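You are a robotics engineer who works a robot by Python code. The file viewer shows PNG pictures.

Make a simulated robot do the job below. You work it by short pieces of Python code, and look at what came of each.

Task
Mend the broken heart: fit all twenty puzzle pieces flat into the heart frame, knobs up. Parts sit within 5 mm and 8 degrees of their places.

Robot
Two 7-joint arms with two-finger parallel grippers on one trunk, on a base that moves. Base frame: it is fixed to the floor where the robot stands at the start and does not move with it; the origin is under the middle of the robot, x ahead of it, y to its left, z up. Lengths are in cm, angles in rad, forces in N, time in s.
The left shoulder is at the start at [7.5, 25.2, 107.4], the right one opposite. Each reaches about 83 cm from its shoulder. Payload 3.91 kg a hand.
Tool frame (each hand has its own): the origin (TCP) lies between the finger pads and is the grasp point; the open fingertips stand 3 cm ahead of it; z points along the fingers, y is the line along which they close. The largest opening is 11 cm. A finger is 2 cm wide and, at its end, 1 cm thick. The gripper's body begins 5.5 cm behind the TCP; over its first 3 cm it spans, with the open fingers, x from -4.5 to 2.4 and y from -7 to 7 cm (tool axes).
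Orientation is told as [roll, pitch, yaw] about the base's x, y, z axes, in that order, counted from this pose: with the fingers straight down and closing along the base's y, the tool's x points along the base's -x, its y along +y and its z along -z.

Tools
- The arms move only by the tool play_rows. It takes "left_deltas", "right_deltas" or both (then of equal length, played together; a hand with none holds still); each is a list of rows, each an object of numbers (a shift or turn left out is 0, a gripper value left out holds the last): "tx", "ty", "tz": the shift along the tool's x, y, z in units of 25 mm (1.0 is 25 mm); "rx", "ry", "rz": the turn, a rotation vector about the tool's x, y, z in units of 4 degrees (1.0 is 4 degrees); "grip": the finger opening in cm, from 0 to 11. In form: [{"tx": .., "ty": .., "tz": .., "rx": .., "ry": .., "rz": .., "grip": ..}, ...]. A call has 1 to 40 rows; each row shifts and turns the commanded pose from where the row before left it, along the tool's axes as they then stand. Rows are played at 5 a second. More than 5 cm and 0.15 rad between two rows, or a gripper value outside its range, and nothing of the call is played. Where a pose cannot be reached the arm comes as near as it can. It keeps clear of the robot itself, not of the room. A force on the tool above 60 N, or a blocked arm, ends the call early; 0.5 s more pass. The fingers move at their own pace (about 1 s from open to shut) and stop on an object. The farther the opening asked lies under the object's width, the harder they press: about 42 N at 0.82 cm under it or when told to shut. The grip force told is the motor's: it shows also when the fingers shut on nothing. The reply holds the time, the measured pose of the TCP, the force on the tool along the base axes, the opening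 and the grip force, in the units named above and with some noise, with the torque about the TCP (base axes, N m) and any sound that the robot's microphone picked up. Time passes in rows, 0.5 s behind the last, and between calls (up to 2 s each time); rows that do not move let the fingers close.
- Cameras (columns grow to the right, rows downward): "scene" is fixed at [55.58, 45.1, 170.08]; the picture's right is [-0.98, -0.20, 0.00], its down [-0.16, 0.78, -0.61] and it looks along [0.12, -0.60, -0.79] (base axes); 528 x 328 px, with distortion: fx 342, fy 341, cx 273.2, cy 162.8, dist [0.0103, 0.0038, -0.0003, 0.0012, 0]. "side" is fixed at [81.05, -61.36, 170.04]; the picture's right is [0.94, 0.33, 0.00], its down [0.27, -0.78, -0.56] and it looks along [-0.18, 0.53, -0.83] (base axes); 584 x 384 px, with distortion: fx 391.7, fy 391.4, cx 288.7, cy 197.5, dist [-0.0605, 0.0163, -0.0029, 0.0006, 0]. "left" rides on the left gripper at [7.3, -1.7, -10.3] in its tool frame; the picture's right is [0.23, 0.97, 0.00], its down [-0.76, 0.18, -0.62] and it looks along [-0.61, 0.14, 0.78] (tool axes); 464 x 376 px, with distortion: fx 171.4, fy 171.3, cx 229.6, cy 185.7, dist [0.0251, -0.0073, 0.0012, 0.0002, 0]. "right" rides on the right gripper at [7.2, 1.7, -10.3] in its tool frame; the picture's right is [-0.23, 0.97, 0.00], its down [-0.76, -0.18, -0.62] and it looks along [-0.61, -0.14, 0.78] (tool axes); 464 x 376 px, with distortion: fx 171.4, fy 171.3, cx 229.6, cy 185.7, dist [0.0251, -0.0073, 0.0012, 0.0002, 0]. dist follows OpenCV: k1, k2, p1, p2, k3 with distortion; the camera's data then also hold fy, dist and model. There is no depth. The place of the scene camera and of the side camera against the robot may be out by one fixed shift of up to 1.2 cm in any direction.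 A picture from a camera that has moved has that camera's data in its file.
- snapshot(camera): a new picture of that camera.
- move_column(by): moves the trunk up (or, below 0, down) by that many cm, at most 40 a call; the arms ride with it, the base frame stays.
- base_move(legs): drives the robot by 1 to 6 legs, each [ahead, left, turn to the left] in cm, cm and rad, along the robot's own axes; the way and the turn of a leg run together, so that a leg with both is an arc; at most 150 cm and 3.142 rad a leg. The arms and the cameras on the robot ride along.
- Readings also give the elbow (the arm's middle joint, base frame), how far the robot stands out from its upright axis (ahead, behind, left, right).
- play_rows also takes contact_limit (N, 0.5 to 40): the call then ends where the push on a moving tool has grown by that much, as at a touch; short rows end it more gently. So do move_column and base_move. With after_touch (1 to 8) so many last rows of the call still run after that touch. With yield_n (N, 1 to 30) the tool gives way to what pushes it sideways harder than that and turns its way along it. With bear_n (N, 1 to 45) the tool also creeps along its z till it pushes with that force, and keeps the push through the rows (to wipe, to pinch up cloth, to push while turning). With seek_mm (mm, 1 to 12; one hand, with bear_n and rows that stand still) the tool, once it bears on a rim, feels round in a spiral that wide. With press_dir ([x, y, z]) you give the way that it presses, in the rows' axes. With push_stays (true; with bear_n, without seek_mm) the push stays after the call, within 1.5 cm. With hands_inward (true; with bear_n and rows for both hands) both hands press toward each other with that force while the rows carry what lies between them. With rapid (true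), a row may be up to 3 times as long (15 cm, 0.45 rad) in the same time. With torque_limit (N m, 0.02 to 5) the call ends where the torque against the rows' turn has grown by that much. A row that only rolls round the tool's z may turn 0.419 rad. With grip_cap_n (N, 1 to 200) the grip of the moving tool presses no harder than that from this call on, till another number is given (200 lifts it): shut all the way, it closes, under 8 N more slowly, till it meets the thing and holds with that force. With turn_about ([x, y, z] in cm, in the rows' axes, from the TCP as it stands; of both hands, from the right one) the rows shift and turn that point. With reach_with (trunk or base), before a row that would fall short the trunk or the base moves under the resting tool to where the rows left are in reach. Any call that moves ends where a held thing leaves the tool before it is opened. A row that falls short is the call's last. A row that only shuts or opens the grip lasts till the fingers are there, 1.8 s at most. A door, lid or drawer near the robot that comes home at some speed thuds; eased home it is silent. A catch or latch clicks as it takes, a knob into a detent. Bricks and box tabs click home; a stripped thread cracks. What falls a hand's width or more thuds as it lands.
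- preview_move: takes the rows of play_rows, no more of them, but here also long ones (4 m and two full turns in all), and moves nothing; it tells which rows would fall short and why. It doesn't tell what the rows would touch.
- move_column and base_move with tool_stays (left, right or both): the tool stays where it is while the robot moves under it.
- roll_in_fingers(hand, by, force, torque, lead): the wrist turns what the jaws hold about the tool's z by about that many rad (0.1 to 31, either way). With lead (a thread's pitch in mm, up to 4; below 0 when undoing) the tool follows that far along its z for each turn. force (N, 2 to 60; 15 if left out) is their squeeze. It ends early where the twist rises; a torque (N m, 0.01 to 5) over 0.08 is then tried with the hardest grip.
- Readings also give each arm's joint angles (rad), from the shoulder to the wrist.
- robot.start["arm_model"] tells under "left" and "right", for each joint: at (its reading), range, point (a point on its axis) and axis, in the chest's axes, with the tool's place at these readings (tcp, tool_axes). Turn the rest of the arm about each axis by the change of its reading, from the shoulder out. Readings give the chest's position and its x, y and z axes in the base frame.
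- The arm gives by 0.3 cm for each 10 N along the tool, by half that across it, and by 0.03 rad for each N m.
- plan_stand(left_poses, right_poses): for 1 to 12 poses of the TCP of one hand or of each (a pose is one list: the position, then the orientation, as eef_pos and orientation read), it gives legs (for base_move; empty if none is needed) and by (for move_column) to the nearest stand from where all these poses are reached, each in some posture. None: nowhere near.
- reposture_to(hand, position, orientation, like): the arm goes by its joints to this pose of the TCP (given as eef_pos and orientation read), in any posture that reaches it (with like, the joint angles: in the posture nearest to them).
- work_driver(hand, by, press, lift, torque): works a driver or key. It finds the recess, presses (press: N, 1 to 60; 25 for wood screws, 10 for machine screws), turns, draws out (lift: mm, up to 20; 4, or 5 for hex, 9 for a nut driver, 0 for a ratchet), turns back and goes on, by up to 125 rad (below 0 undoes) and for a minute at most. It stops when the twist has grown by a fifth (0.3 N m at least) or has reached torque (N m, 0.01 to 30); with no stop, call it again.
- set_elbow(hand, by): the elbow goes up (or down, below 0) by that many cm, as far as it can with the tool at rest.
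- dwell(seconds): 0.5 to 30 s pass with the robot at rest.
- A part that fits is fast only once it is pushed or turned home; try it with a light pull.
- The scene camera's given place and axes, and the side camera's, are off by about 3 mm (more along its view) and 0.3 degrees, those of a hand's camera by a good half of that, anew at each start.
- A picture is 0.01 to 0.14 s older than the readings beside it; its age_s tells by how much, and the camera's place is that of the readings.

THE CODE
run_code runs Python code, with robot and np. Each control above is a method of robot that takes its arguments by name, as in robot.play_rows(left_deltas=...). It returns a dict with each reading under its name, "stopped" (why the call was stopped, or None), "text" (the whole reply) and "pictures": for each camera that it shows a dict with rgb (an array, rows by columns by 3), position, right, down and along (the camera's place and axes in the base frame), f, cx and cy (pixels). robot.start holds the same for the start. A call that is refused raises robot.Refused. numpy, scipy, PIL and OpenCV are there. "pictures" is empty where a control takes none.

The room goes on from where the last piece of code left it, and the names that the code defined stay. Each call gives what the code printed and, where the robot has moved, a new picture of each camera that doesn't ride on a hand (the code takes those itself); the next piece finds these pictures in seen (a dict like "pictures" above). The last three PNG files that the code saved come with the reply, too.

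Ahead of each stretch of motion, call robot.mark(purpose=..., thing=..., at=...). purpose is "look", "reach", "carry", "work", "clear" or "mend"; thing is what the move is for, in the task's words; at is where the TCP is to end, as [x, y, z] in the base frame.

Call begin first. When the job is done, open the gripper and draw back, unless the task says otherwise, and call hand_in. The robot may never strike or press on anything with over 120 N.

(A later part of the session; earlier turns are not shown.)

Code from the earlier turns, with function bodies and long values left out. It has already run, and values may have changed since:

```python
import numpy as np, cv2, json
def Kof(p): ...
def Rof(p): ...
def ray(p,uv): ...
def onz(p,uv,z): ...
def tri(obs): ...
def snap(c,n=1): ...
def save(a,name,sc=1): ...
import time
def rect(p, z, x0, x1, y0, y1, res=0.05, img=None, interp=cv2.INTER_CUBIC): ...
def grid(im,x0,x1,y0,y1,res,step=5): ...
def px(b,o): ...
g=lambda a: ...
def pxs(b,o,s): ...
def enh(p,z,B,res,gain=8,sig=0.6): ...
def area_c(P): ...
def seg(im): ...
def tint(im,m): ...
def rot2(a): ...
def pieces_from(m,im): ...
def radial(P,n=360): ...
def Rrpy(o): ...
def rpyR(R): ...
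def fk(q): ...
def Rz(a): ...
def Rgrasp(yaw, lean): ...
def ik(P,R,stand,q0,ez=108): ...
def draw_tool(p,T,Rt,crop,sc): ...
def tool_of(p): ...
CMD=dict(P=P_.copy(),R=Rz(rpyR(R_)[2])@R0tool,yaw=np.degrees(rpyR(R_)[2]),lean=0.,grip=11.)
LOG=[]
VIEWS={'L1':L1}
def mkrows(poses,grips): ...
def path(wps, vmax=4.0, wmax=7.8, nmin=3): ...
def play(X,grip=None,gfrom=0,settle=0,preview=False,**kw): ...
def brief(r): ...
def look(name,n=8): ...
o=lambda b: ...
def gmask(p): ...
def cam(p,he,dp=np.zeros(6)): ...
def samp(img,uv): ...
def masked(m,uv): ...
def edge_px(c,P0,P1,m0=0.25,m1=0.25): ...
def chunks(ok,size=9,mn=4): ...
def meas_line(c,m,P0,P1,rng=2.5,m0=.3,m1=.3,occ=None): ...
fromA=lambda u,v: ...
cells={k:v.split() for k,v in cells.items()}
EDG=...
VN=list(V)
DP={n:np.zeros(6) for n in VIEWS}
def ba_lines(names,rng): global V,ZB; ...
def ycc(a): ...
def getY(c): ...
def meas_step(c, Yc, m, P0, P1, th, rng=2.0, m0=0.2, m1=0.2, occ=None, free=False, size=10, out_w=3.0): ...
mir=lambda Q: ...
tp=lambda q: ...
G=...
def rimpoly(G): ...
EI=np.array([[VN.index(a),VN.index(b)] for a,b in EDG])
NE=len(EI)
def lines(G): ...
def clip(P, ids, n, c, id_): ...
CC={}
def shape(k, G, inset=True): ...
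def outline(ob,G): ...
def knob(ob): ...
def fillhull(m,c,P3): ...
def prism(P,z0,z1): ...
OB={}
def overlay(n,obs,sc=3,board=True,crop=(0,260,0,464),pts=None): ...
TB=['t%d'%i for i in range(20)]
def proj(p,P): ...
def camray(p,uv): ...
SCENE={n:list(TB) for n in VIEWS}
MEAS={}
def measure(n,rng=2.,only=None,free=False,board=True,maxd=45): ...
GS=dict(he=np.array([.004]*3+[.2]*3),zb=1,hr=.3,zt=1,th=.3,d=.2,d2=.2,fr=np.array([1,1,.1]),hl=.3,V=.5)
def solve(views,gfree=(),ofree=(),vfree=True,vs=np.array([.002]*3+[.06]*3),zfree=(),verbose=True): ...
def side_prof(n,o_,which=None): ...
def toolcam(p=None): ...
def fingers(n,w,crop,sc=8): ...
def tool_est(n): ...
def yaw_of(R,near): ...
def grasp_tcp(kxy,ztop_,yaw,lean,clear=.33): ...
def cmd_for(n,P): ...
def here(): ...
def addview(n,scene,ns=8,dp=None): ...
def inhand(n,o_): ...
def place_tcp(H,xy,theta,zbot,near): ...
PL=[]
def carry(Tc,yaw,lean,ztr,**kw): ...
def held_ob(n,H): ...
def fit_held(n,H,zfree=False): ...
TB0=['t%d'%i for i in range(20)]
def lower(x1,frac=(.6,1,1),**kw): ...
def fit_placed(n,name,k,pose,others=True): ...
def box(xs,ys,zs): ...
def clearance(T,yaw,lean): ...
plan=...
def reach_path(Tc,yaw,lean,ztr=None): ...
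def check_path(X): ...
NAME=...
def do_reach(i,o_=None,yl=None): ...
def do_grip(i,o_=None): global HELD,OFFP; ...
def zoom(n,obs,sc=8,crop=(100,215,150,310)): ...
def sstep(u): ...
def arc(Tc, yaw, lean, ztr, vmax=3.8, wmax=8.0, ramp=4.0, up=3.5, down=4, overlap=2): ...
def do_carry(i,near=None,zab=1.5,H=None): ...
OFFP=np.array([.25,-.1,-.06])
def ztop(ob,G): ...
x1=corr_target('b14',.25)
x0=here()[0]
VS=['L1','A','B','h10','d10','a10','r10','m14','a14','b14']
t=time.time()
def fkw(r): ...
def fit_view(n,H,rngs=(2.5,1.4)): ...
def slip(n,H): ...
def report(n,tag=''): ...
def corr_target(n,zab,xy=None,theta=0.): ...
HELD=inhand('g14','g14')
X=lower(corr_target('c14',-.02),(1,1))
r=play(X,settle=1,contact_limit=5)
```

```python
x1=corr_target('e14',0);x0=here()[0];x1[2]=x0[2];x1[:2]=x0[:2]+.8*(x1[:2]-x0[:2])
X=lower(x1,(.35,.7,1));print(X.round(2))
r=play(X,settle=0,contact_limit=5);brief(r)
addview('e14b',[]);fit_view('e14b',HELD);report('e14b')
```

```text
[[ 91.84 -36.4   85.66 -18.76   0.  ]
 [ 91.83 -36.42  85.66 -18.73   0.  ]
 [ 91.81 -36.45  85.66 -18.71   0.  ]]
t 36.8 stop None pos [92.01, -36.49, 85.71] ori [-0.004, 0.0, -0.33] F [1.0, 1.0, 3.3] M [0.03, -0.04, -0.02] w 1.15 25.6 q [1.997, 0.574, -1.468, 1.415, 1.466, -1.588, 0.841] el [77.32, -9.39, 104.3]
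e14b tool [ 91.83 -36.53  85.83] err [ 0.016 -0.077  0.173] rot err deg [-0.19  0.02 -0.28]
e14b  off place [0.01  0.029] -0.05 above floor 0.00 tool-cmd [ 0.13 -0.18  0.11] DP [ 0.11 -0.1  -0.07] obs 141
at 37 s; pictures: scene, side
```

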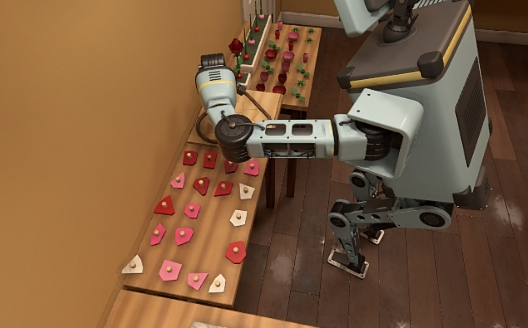

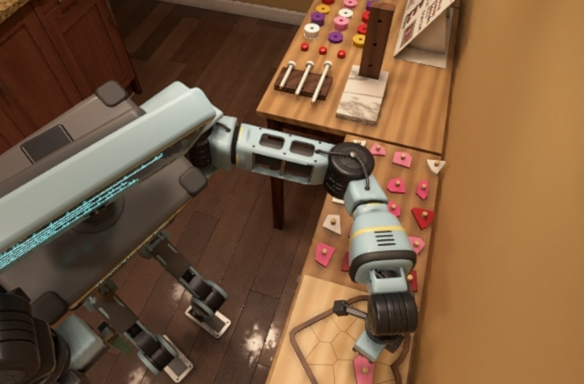

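```python
def release(i,n,opening=2.5):
    k=HELD['k'];robot.mark(purpose='clear',thing=NAME[i]+' puzzle piece',at=[float(v) for v in tool_est(n)[0]+[0,0,4]])
    r=play(here(),grip=opening);addview('r%d'%i,[],dp=DP[n]);fit_placed('r%d'%i,'f%d'%i,k,OB[n]['pose'])
def do_hover(i,o_=None,yl=None,h=3.0):
    o_=o_ or 't%d'%i;y,l=yl or plan[i];T=grasp_tcp(knob(OB[o_]),G['zt']+G['th'],y,l)
    X=arc(T-OFFP+[0,0,h],y,l,max(CMD['P'][2]+3.9,T[2]+4.6),down=4,overlap=3)
    cl=check_path(X);pv=play(X,preview=True)['text'];print('reach',i,'rows',len(X),'clear',cl,pv)
    assert cl.min()>1.2 and 'every row is in reach' in pv
    robot.mark(purpose='reach',thing=NAME[i]+' puzzle piece',at=[float(v) for v in T])
    r=play(X,grip=3.0,gfrom=3,settle=1);brief(r);assert r['stopped'] is None
    n='h'+o_[1:];addview(n,TB+PL,6);p0=OB[o_]['pose'].copy()
    near=[q for q in TB if np.linalg.norm(OB[q]['pose'][:2]-p0[:2])<13 and OB[q].get('sd',np.ones(3))[2]>.012 and q!=o_]
    for rng in (3.5,2,1.4): measure(n,rng,board=False,only=TB,maxd=28);solve([n],ofree=[o_]+near,verbose=False)
    e=[q['e'] for q in MEAS[n] if q['o']==o_]
    print(n,'obs',len(MEAS[n]),'DP',DP[n][3:].round(2),'tool-cmd',(tool_est(n)[0]-CMD['P']).round(2),'piece moved',(OB[o_]['pose']-p0).round(3),'res',np.round(e,2).tolist())
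    assert len(e)>=6 and np.median(np.abs(e))<.04
    return X
def do_down(i,o_=None):
    o_=o_ or 't%d'%i;n='h'+o_[1:];T=grasp_tcp(knob(OB[o_]),G['zt']+G['th'],CMD['yaw'],CMD['lean']);Tc=cmd_for(n,T);x0=here()[0];x1=np.r_[Tc,x0[3:]]
    X=np.array([np.r_[(x0+(x1-x0)*a)[:2],x0[2]+(x1[2]-x0[2])*b,x0[3:]] for a,b in ((.6,.12),(1,.4),(1,.7),(1,.92),(1,1))])
    r=play(X);assert r['stopped'] is None;print('down F',r['left_contact_force'])
release(14,'e14b');save(zoom('r14',PL,7,(80,230,130,330)),'a.png')
OB['t16']['pose'][:2]+=[.25,.1]
X=do_hover(16);print(X.round(1)[[0,1,2,3,4,-5,-4,-3,-2,-1]]);save(overlay('h16',TB,3,False,pts=[q['uv'] for q in MEAS['h16']]),'b.png')
```

```text
r14 tool [ 92.01 -36.59  85.63] err [ 0.194 -0.143 -0.031] rot err deg [-0.18 -0.03 -0.26]
r14 DP [ 0.03  0.01 -0.01] [-0.05 -0.15  0.01] tool-cmd [ 0.146 -0.291 -0.018] | off place [-0.034  0.13 ] 0.17 sd [0.011 0.019 0.008] res [0.0, 0.02, -0.0, -0.0, 0.0, 0.01, 0.01]
reach 16 rows 23 clear [ 2.2 17.1] every row is in reach
t 42.5 stop None pos [98.06, 20.14, 87.51] ori [0.001, -0.383, -0.001] F [-0.1, 0.4, 0.5] M [0.01, -0.01, -0.03] w 3.03 0.0 q [1.812, 1.491, -1.304, 1.084, 1.597, -1.143, -0.079] el [60.32, 14.97, 106.69]
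h16 tool [97.9  20.11 87.72] err [ 0.123 -0.139 -0.059] rot err deg [ 0.02  0.15 -0.05]
h16 obs 48 DP [ 0.2 -0.   0. ] tool-cmd [ 0.32 -0.15 -0.07] piece moved [ 0.089 -0.087 -0.009] res [0.04, 0.05, 0.02, 0.04, -0.0, -0.01, -0.01, 0.04, 0.04, 0.01, 0.01]
[[ 91.8 -36.4  86.4 -18.7   0. ]
 [ 91.8 -36.4  88.  -18.7   0. ]
 [ 91.8 -36.3  89.4 -18.7   0.1]
 [ 91.9 -35.2  89.6 -18.3   0.5]
 [ 92.2 -32.7  89.6 -17.5   1.4]
 [ 97.5  17.1  89.6  -1.   20.8]
 [ 97.7  19.2  89.3  -0.3  21.6]
 [ 97.8  20.1  88.7  -0.   22. ]
 [ 97.8  20.3  88.    0.   22. ]
 [ 97.8  20.3  87.8   0.   22. ]]
at 42 s; pictures: scene, side, a.png, b.png
```

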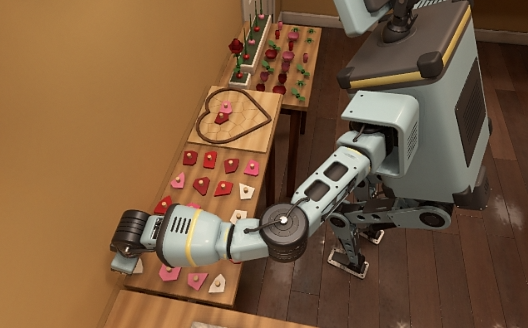

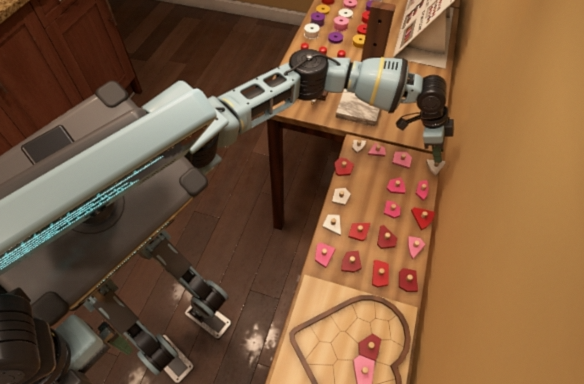

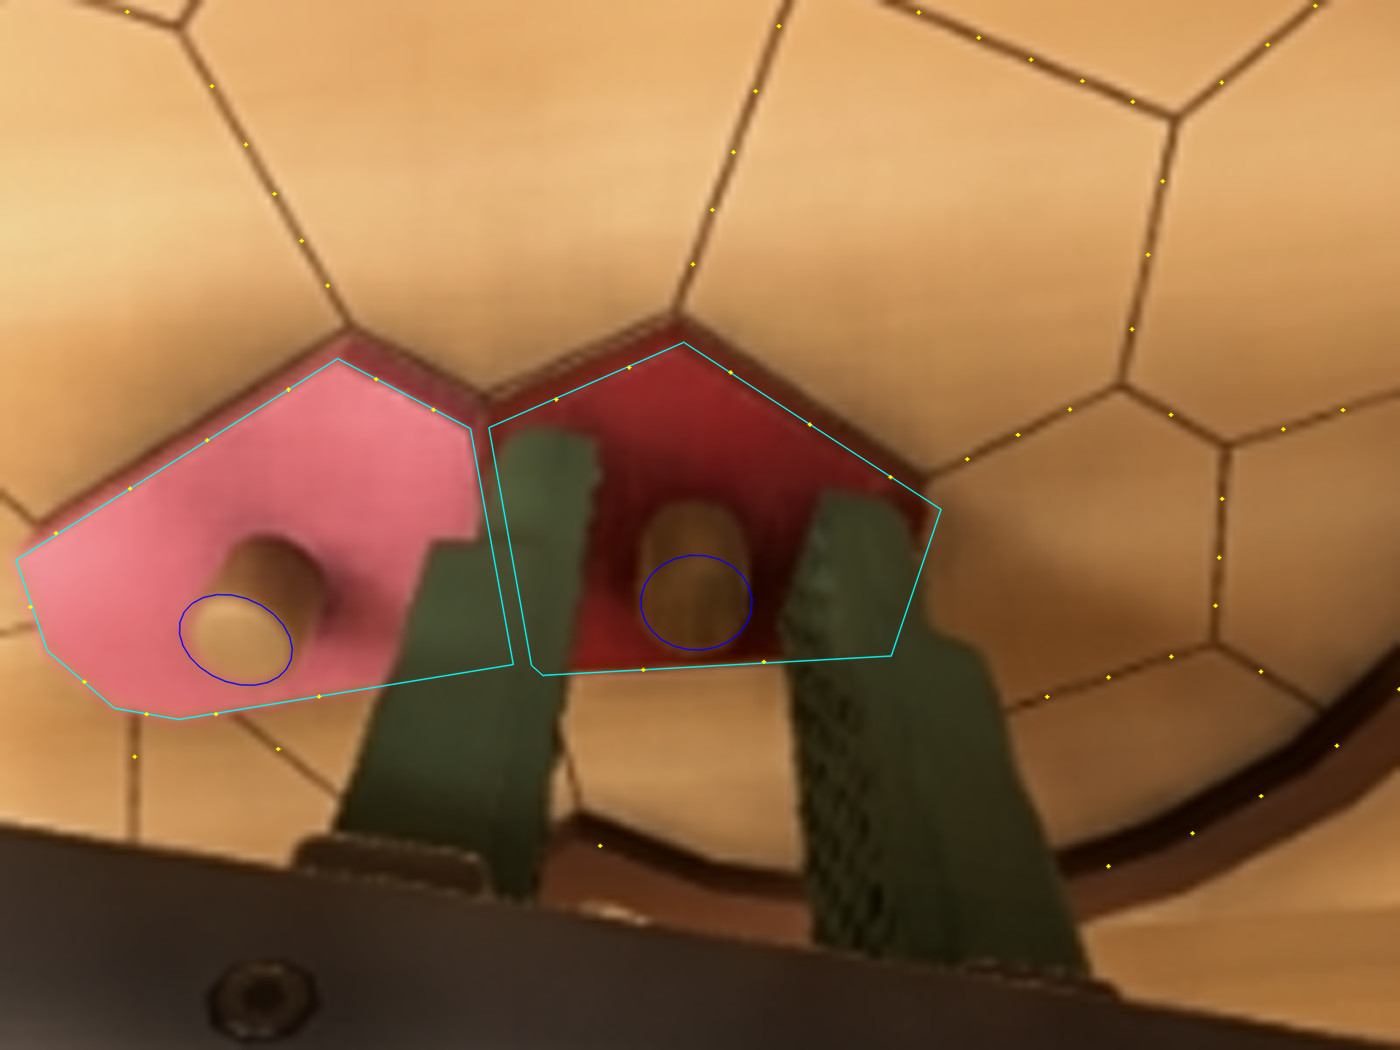

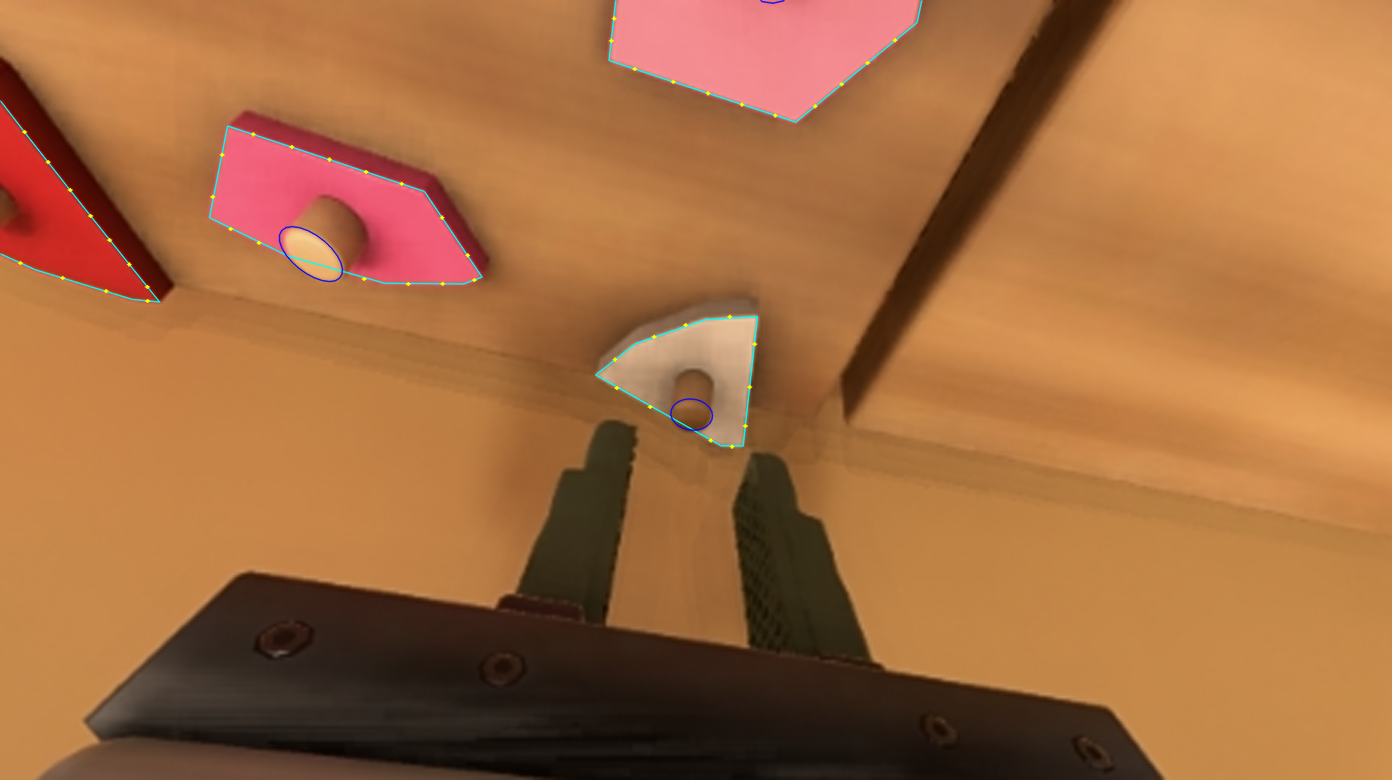

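```python
ims=[]
for n in ('b14','c14','e14','e14b'):
    ims.append(overlay(n,[n],7,False,crop=(118,195,180,275)))
save(np.r_[np.concatenate(ims[:2],1),np.concatenate(ims[2:],1)],'a.png')
for n in ('g14','a14','b14','c14','e14','e14b'):
    Yc=getY(VIEWS[n]);cr=Yc[146:152,200:262,1].mean(0);y=Yc[143:150,192:205,0].mean(0)
    print(n,cr[:30].round(0));
```

```text
g14 [28. 30. 30. 29. 28. 27. 26. 23. 19. 14. 10.  7.  6.  5.  5.  5.  5.  5.  5.  5.  5.  5.  6.  8. 12. 14. 16. 16. 16. 17.]
a14 [51. 52. 51. 50. 48. 47. 44. 40. 31. 20.  9.  3.  1.  0.  0.  0.  0.  1.  1.  1.  1.  1.  3.  8. 16. 22. 24. 25. 25. 25.]
b14 [51. 52. 51. 50. 48. 47. 45. 40. 32. 20. 10.  3.  1.  0.  0.  0.  0.  1.  1.  1.  1.  1.  3.  8. 16. 22. 25. 25. 26. 26.]
c14 [50. 51. 50. 49. 47. 46. 44. 40. 32. 20. 10.  4.  1.  0.  0.  1.  1.  1.  1.  1.  1.  2.  3.  9. 16. 22. 25. 26. 26. 26.]
e14 [49. 51. 51. 50. 49. 47. 45. 40. 32. 20. 10.  4.  2.  1.  1.  1.  1.  1.  2.  2.  2.  2.  4.  9. 16. 21. 24. 24. 25. 25.]
e14b [48. 51. 51. 50. 48. 46. 44. 40. 32. 20. 10.  4.  2.  1.  1.  1.  1.  1.  1.  2.  2.  2.  3.  8. 16. 21. 24. 24. 25. 25.]
at 42 s; pictures: a.png
```

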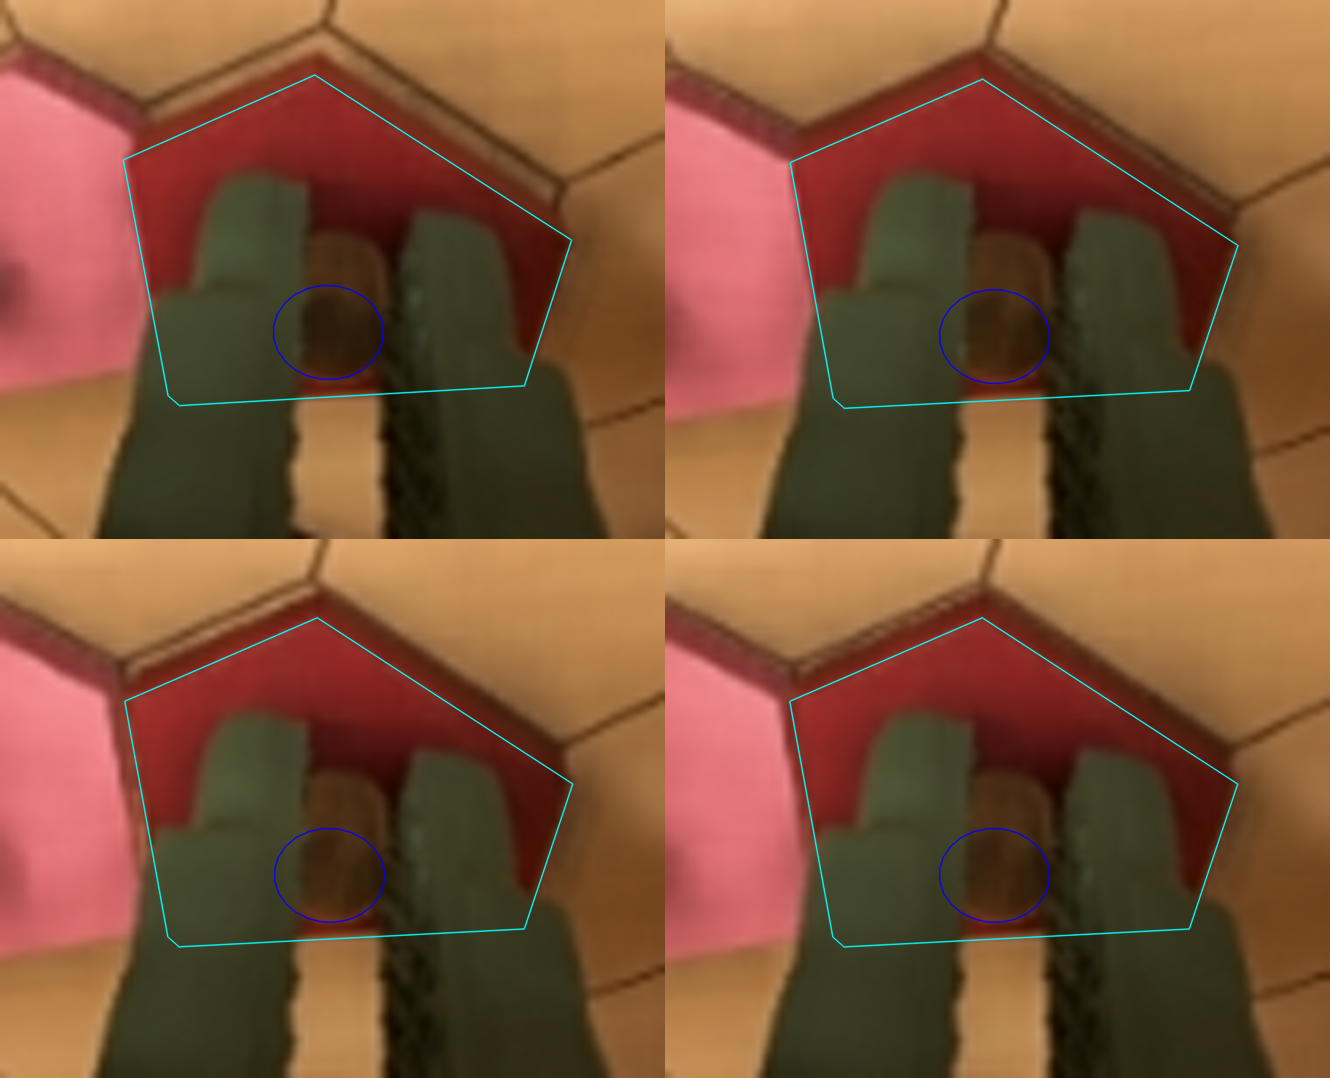

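```python
CAP=16
def do_grip(i,o_=None):
    global HELD,OFFP
    o_=o_ or 't%d'%i;r=play(here(),grip=0.0,grip_cap_n=CAP);print('grip',r['left_grip_width'],r['left_grasp_force'],r['left_contact_force'])
    assert .9<r['left_grip_width']<1.45
    n='g'+o_[1:];OB[n]=dict(k=OB[o_]['k'],pose=OB[o_]['pose'].copy(),z='t');TB.remove(o_);addview(n,TB+PL+[n],10)
    for rng in (3,1.3): measure(n,rng,board=False,only=TB+[n],maxd=28);solve([n],ofree=[n],verbose=False)
    HELD=inhand(n,n);off=tool_est(n)[0]-CMD['P'];OFFP=.5*OFFP+.5*off
    print(n,'obs',len(MEAS[n]),'DP',np.degrees(DP[n][:3]).round(2),DP[n][3:].round(2),'tool-cmd',off.round(2),'held',HELD['off'].round(2),np.degrees(HELD['dth']).round(1),round(HELD['dz'],2),'moved',(OB[n]['pose']-OB[o_]['pose']).round(3),'res',np.round([q['e'] for q in MEAS[n] if q['o']==n],2).tolist())
do_down(16);do_grip(16);save(zoom('g16',['g16']),'a.png')
```

```text
down F [0.0, -0.3, -0.6]
grip 1.14 14.3 [-0.1, 0.0, 0.2]
g16 tool [98.09 20.23 84.8 ] err [ 0.274 -0.036  0.02 ] rot err deg [0.06 0.06 0.04]
g16 obs 48 DP [ 0.02  0.13 -0.04] [ 0.04 -0.09  0.08] tool-cmd [ 0.3  -0.14  0.08] held [ 0.92 -0.09] -143.9 -4.51 moved [-0.031  0.096  0.011] res [0.1, 0.14, -0.01, -0.0, 0.02, 0.0, -0.02, 0.04]
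at 45 s; pictures: scene, side, a.png
```

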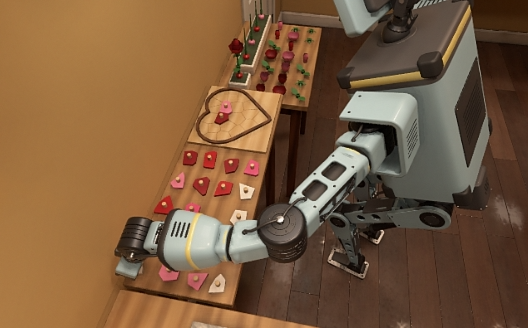

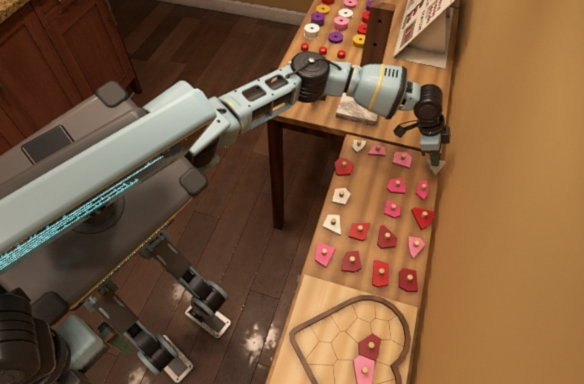

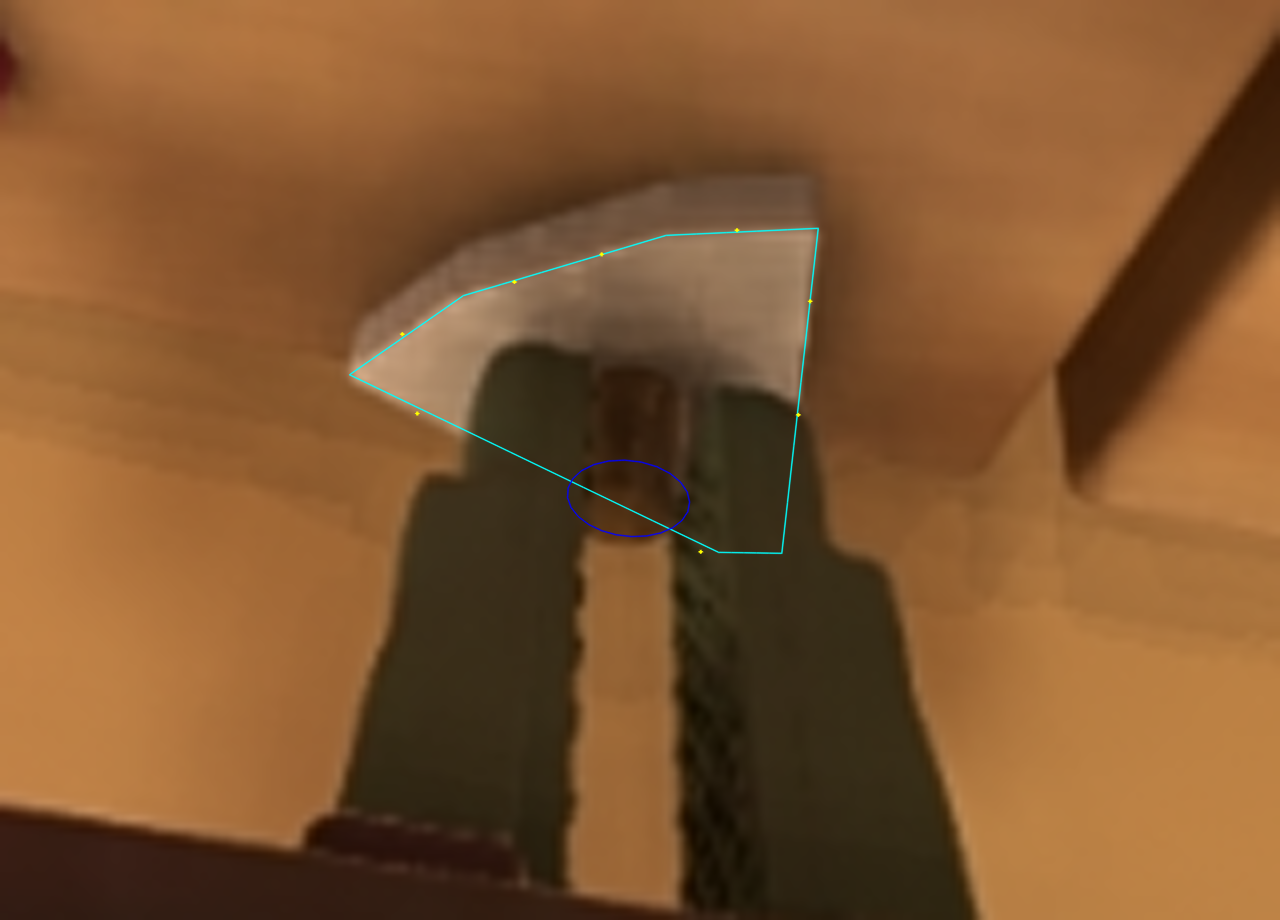

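```python
th1=HELD['dth']+np.radians(35)
T,y=place_tcp(HELD,np.array([82.4,10.0]),th1,G['zt']+.9,35);X=arc(T-OFFP,y,CMD['lean'],CMD['P'][2]+3.8,down=4,overlap=1)
print(len(X),check_path(X),play(X,preview=True)['text'])
robot.mark(purpose='carry',thing='white fan puzzle piece to a free spot, to grip it anew away from the wall',at=[float(v) for v in T-[0,0,.9]])
r=play(X,settle=1);brief(r)
def fit_table_view(n,H):
    SCENE[n]=TB+[n]
    for rng in (3,1.4): OB[n]=held_ob(n,H);measure(n,rng,board=False,only=TB,maxd=28);solve([n],verbose=False)
    OB[n]=held_ob(n,H);print(n,OB[n]['pose'].round(3),'above table %.2f'%(OB[n]['z']-G['zt']),len(MEAS[n]))
addview('pa16',[]);fit_table_view('pa16',HELD);s,H2,e=slip('pa16',HELD);print(s.round(3),np.round(e,2))
x1=here()[0];x1[2]-=OB['pa16']['z']-G['zt']-.0
r=play(lower(x1,(1,1,1)),contact_limit=4,settle=1);brief(r)
addview('pb16',[]);fit_table_view('pb16',HELD);s,H2,e=slip('pb16',HELD);print(s.round(3),np.round(e,2))
robot.mark(purpose='clear',thing='white fan puzzle piece',at=[float(v) for v in T+[0,0,3]])
r=play(here(),grip=2.5)
OB['u16']=dict(k=7,pose=OB['pb16']['pose']+s,z='t');TB.append('u16');addview('pr16',TB,dp=DP['pb16'])
for rng in (2,1.3): measure('pr16',rng,board=False,only=TB,maxd=28);solve(['pr16'],ofree=['u16'],verbose=False)
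print('kick',(OB['u16']['pose']-OB['pb16']['pose']-s).round(3),'tool',(tool_est('pr16')[0]-tool_est('pb16')[0]).round(3),np.round([q['e'] for q in MEAS['pr16'] if q['o']=='u16'],2))
save(zoom('pb16',['pb16']),'a.png');save(zoom('pr16',['u16']),'b.png')
```

```text
15 [ 2.1 62.3] every row is in reach
t 49.2 stop None pos [81.51, 9.46, 85.62] ori [0.005, -0.383, 0.607] F [0.0, 0.5, -0.7] M [0.03, 0.03, 0.02] w 1.14 14.0 q [1.738, 1.881, -1.443, 2.093, 1.175, -1.189, 1.288] el [49.05, 18.53, 111.15]
pa16 tool [81.35  9.58 85.66] err [ 0.037 -0.061 -0.09 ] rot err deg [-0.01  0.19 -0.15]
pa16 [82.154 10.21  -1.901] above table 0.97 72
[ 0.095  0.065 -0.023] [ 0.02  0.03 -0.02 -0.01  0.02  0.    0.07]
t 50.2 stop None pos [81.45, 9.68, 84.73] ori [0.005, -0.383, 0.607] F [-0.3, 0.1, -0.4] M [-0.02, -0.01, -0.01] w 1.14 14.3 q [1.726, 1.876, -1.461, 2.087, 1.157, -1.162, 1.3] el [49.13, 18.95, 111.15]
pb16 tool [81.35  9.69 84.65] err [ 0.045  0.049 -0.127] rot err deg [ 0.14  0.27 -0.13]
pb16 [82.092 10.276 -1.9  ] above table 0.05 71
[ 0.002  0.001 -0.009] [ 0.1   0.11 -0.   -0.    0.03 -0.01 -0.03  0.  ]
pr16 tool [81.35  9.7  84.64] err [ 0.044  0.06  -0.137] rot err deg [ 0.14  0.28 -0.13]
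kick [ 0.008  0.056 -0.001] tool [-0.015  0.04  -0.013] [ 0.12  0.12  0.14 -0.1  -0.03 -0.    0.03  0.01 -0.01  0.01]
at 51 s; pictures: scene, side, a.png, b.png
```

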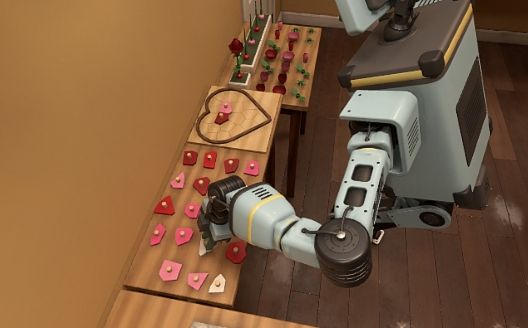

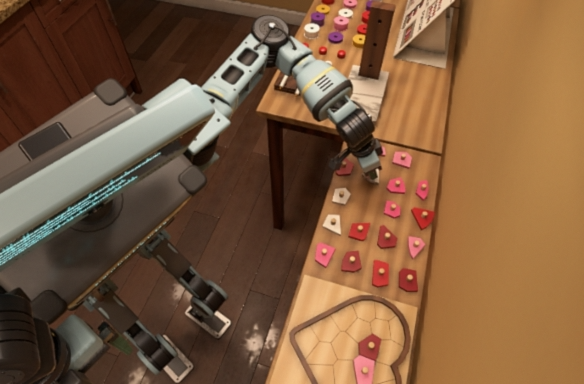

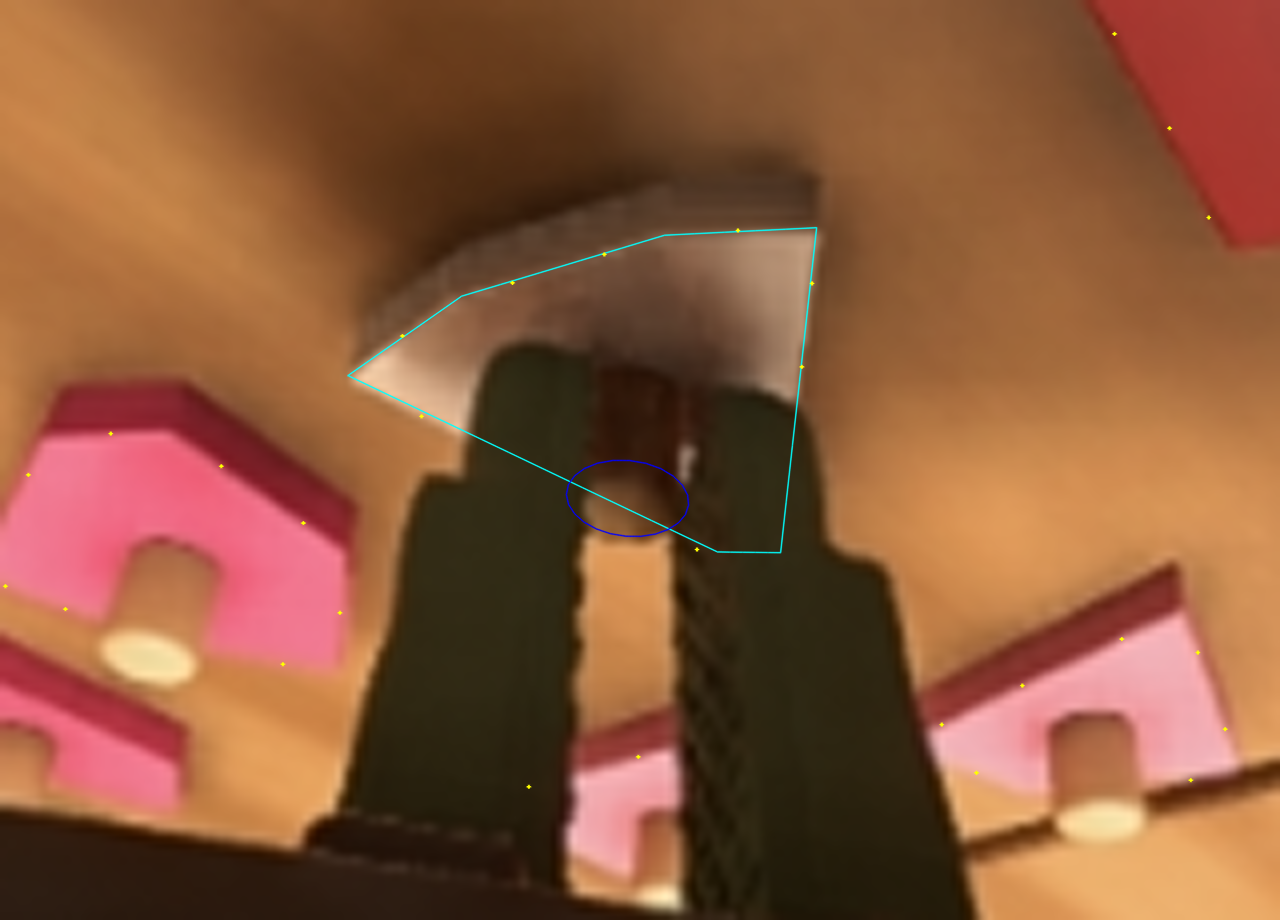

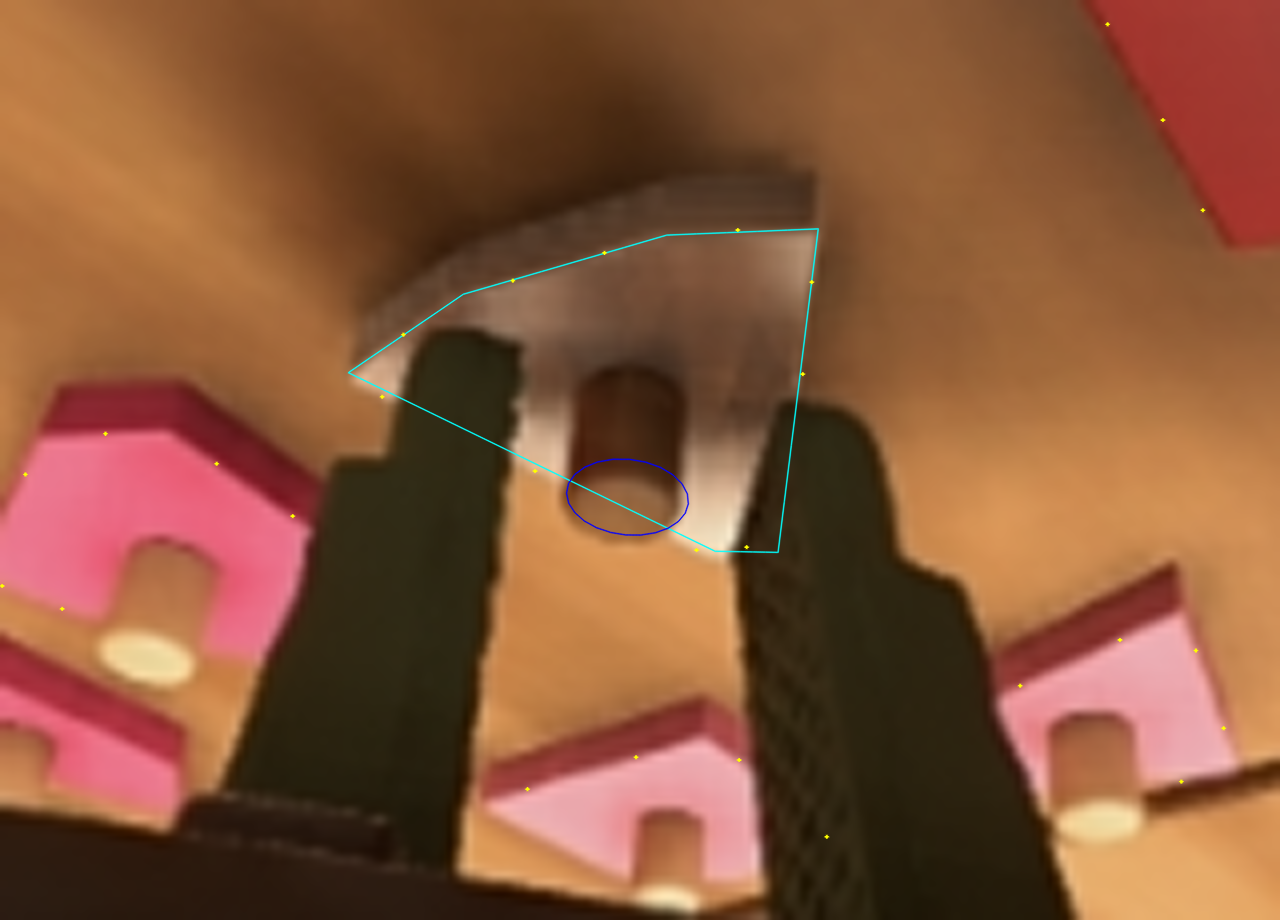

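```python
def poly_of(h,G):
    h=h.copy();h[0,1]=0;h[-1,1]=0
    return np.r_[h,(h*[1,-1])[-2:0:-1]]@rot2(G['fr'][2]).T+G['fr'][:2]
def rimpoly(G): return poly_of(G['hl'],G)
NR=2*(len(G['hl'])-1)
def lines(G):
    r=rimpoly(G);q=poly_of(G['hp'],G);A_=np.r_[G['V'][EI[:,0]],r,q];B_=np.r_[G['V'][EI[:,1]],np.roll(r,-1,0),np.roll(q,-1,0)]
    d=B_-A_;n=np.c_[-d[:,1],d[:,0]]/np.linalg.norm(d,axis=1,keepdims=True)
    return n,(n*A_).sum(1),A_,B_
def shape(k,G,inset=True):
    n,c,A_,B_=lines(G);cv=cells[k];m=np.mean([G['V'][VN.index(v)] for v in cv],0)
    P=[m+q for q in np.array([[-9,-9],[9,-9],[9,9],[-9,9]])];ids=[None]*4
    ls=[EDG.index(tuple(sorted((cv[i],cv[(i+1)%len(cv)]),reverse=True))) for i in range(len(cv)) if not(cv[i][0]=='b' and cv[(i+1)%len(cv)][0]=='b')]
    if cv[0][0]=='b':
        side=np.sign((m-G['fr'][:2])@rot2(G['fr'][2])[:,1]);nh=NR//2
        ls+=[NE+NR+j for j in range(2*nh) if (k==15 and j in(0,1,2*nh-1,2*nh-2)) or (k!=15 and (j<nh)==(side>0))]
    for l in ls:
        sg=1. if n[l]@m<c[l] else -1.
        P,ids=clip(P,ids,sg*n[l],sg*c[l]-((G['d'] if l<NE else G['d2']) if inset else 0),(l,sg))
    return np.array(P),ids
G['hl'][0]=[-.12,0];G['hl'][1]=[.2,.78];G['hp']=G['hl'].copy();GS['hp']=.15;GS['hl']=.15
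NB={}
for k,cv in cells.items():
    for i in range(len(cv)):
        e=tuple(sorted((cv[i],cv[(i+1)%len(cv)]),reverse=True))
        if e in EDG: NB.setdefault(EDG.index(e),[]).append(k)
TABV=['L1','A','B','h10','d10','m14','h16','pr16'];HV=['a10','r10','a14','b14','r14']
def remeasure_all():
    for n in TABV: measure(n,1.6,only=[q for q in SCENE[n] if q[0] in 'tu' and (q!='t14' or n=='m14')],board=n in('L1','A','B','h10'))
    for n in HV: measure(n,1.5,only=[q for q in SCENE[n] if q[0] in 'tf' and q!='t14'],maxd=27)
OB['t14o']=dict(k=5,pose=np.r_[82.53,9.85,np.radians(16.6)],z='t')
for n in ('L1','A','B','h10','d10','a10','r10'): SCENE[n]=[q if q!='t14' else 't14o' for q in SCENE[n]]
t=time.time()
for it in range(2):
    remeasure_all();solve(TABV+HV,('he','zt','d','zb','hr','hl','hp','V'),TB0+['t14o','u16','f10','f14'],vs=np.array([.0015]*3+[.06]*3));print(time.time()-t)
print(G['hl'].round(2).tolist());print(G['hp'].round(2).tolist(),G['d2'])
for n in TABV: 
    for o_ in sorted({q['o'] for q in MEAS[n] if q['o']}):
        e=[q['e'] for q in MEAS[n] if q['o']==o_ and q['cpp']<.11]
        if len(e)>4: print(n,o_,'n',len(e),'mean %.3f rms %.3f'%(np.mean(e),np.sqrt(np.mean(np.square(e)))),end=' | ')
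    print()
```

```text
{'L1': (89, 0.06), 'A': (159, 0.06), 'B': (197, 0.06), 'h10': (165, 0.08), 'd10': (137, 0.09), 'm14': (98, 0.07), 'h16': (47, 0.03), 'pr16': (90, 0.11), 'a10': (159, 0.04), 'r10': (168, 0.06), 'a14': (170, 0.04), 'b14': (164, 0.04), 'r14': (173, 0.04)} {'he': ([-0.002, 0.002, 0.001, -0.036, -0.107, 0.22], [0.001, 0.001, 0.001, 0.022, 0.078, 0.086]), 'zt': (80.104, 0.115), 'd': (0.076, 0.002), 'zb': (81.328, 0.115), 'hr': (0.661, 0.008), 'hp': ([[0.056, 0.0], [0.272, 0.72], [10.592, 11.087], [12.573, 12.635], [14.799, 13.192], [17.268, 13.203], [19.656, 12.442], [21.604, 10.952], [22.96, 9.075], [23.826, 6.775], [23.791, 4.32], [23.057, 2.021], [21.607, -0.0]], [[0.051, 0.15], [0.073, 0.069], [0.104, 0.105], [0.105, 0.073], [0.138, 0.044], [0.074, 0.025], [0.065, 0.031], [0.064, 0.06], [0.064, 0.091], [0.037, 0.077], [0.036, 0.085], [0.041, 0.065], [0.031, 0.15]])}
26.966640949249268
{'L1': (89, 0.06), 'A': (161, 0.06), 'B': (197, 0.06), 'h10': (166, 0.07), 'd10': (136, 0.1), 'm14': (95, 0.07), 'h16': (49, 0.04), 'pr16': (89, 0.11), 'a10': (157, 0.04), 'r10': (169, 0.06), 'a14': (170, 0.04), 'b14': (170, 0.04), 'r14': (172, 0.03)} {'he': ([-0.002, 0.002, 0.001, -0.044, -0.08, 0.243], [0.001, 0.001, 0.001, 0.022, 0.078, 0.086]), 'zt': (80.107, 0.115), 'd': (0.076, 0.002), 'zb': (81.329, 0.115), 'hr': (0.662, 0.008), 'hp': ([[0.085, 0.0], [0.32, 0.729], [10.6, 11.057], [12.588, 12.65], [14.784, 13.175], [17.285, 13.206], [19.68, 12.441], [21.636, 10.96], [22.995, 9.089], [23.851, 6.829], [23.832, 4.299], [23.096, 2.019], [21.643, -0.0]], [[0.068, 0.15], [0.096, 0.095], [0.105, 0.106], [0.103, 0.075], [0.14, 0.043], [0.071, 0.024], [0.066, 0.029], [0.064, 0.06], [0.061, 0.088], [0.037, 0.084], [0.035, 0.082], [0.041, 0.065], [0.031, 0.15]])}
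54.09805703163147
[[-0.0, 0.0], [0.28, 0.7], [10.61, 11.06], [12.51, 12.41], [14.86, 13.18], [17.35, 13.15], [19.58, 12.41], [21.58, 11.01], [23.0, 9.03], [23.76, 6.68], [23.69, 4.34], [23.01, 1.97], [21.58, -0.0]]
[[0.09, 0.0], [0.32, 0.73], [10.6, 11.06], [12.59, 12.65], [14.78, 13.18], [17.28, 13.21], [19.68, 12.44], [21.64, 10.96], [22.99, 9.09], [23.85, 6.83], [23.83, 4.3], [23.1, 2.02], [21.64, -0.0]] 0.12357760619360943

A t3 n 8 mean 0.011 rms 0.019 | 
B t3 n 14 mean 0.019 rms 0.041 | B t7 n 7 mean 0.007 rms 0.014 | 
h10 t10 n 7 mean 0.007 rms 0.009 | h10 t11 n 16 mean 0.002 rms 0.005 | h10 t15 n 16 mean -0.005 rms 0.034 | h10 t19 n 6 mean 0.002 rms 0.007 | h10 t2 n 7 mean -0.001 rms 0.015 | h10 t3 n 10 mean -0.004 rms 0.016 | h10 t6 n 7 mean 0.002 rms 0.005 | h10 t7 n 17 mean 0.003 rms 0.008 | 
d10 t10 n 9 mean 0.003 rms 0.021 | d10 t11 n 24 mean -0.000 rms 0.007 | d10 t14o n 9 mean 0.002 rms 0.014 | d10 t15 n 15 mean -0.003 rms 0.016 | d10 t2 n 6 mean 0.003 rms 0.006 | d10 t6 n 12 mean 0.000 rms 0.008 | d10 t7 n 19 mean 0.004 rms 0.010 | 
m14 t11 n 15 mean -0.001 rms 0.007 | m14 t14 n 15 mean 0.002 rms 0.018 | m14 t15 n 14 mean 0.022 rms 0.040 | m14 t18 n 8 mean 0.001 rms 0.009 | m14 t19 n 12 mean 0.002 rms 0.007 | m14 t6 n 9 mean 0.003 rms 0.009 | 
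h16 t12 n 13 mean 0.002 rms 0.009 | h16 t16 n 8 mean 0.001 rms 0.008 | h16 t17 n 11 mean -0.000 rms 0.002 | 
pr16 t15 n 26 mean 0.004 rms 0.019 | pr16 u16 n 6 mean -0.004 rms 0.015 |
at 51 s; pictures: none, as the robot has not moved
```

```python
import inspect
for n in ('g10','g14','g16'):
    SCENE[n]=[q for q in SCENE[n] if not(n=='g10' and q=='t14')];measure(n,1.5,board=False,only=SCENE[n],maxd=28);solve([n],ofree=[n],verbose=False)
    P,R=tool_est(n);print(n,(R.T@(np.r_[knob(OB[n]),G['zt']+G['th']+1]-P)).round(2),'tool z above top',(P[2]-G['zt']-G['th']).round(2),(P-VIEWS[n]['cmd']['P']).round(2))
print([(q,(OB[q]['pose'][:2]-CC[OB[q]['k']]).round(3),np.degrees(OB[q]['pose'][2]).round(2)) for q in PL])
print('shift of cell middles',np.round([area_c(shape(k,G)[0])[1]-CC[k] for k in cells],2).tolist())
```

```text
g10 [ 0.05 -0.21  2.44] tool z above top 3.44 [ 0.17 -0.11 -0.06]
g14 [-0.13 -0.24  2.54] tool z above top 3.54 [ 0.23 -0.05 -0.04]
g16 [ 0.11 -0.08  3.01] tool z above top 3.83 [ 0.2  -0.15  0.03]
[('f10', array([-0.034,  0.036]), np.float64(-0.3)), ('f14', array([-0.033,  0.14 ]), np.float64(0.22))]
shift of cell middles [[0.13, 0.07], [0.08, 0.06], [0.11, 0.05], [0.05, 0.09], [0.11, 0.06], [0.09, 0.09], [0.05, 0.07], [0.03, 0.11], [0.1, 0.08], [0.07, 0.1], [0.11, 0.1], [0.08, 0.01], [0.09, 0.08], [0.13, 0.09], [0.16, 0.1], [0.12, 0.1], [0.1, 0.13], [0.06, 0.15], [0.13, 0.06], [0.13, 0.07]]
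at 51 s; pictures: none, as the robot has not moved
```

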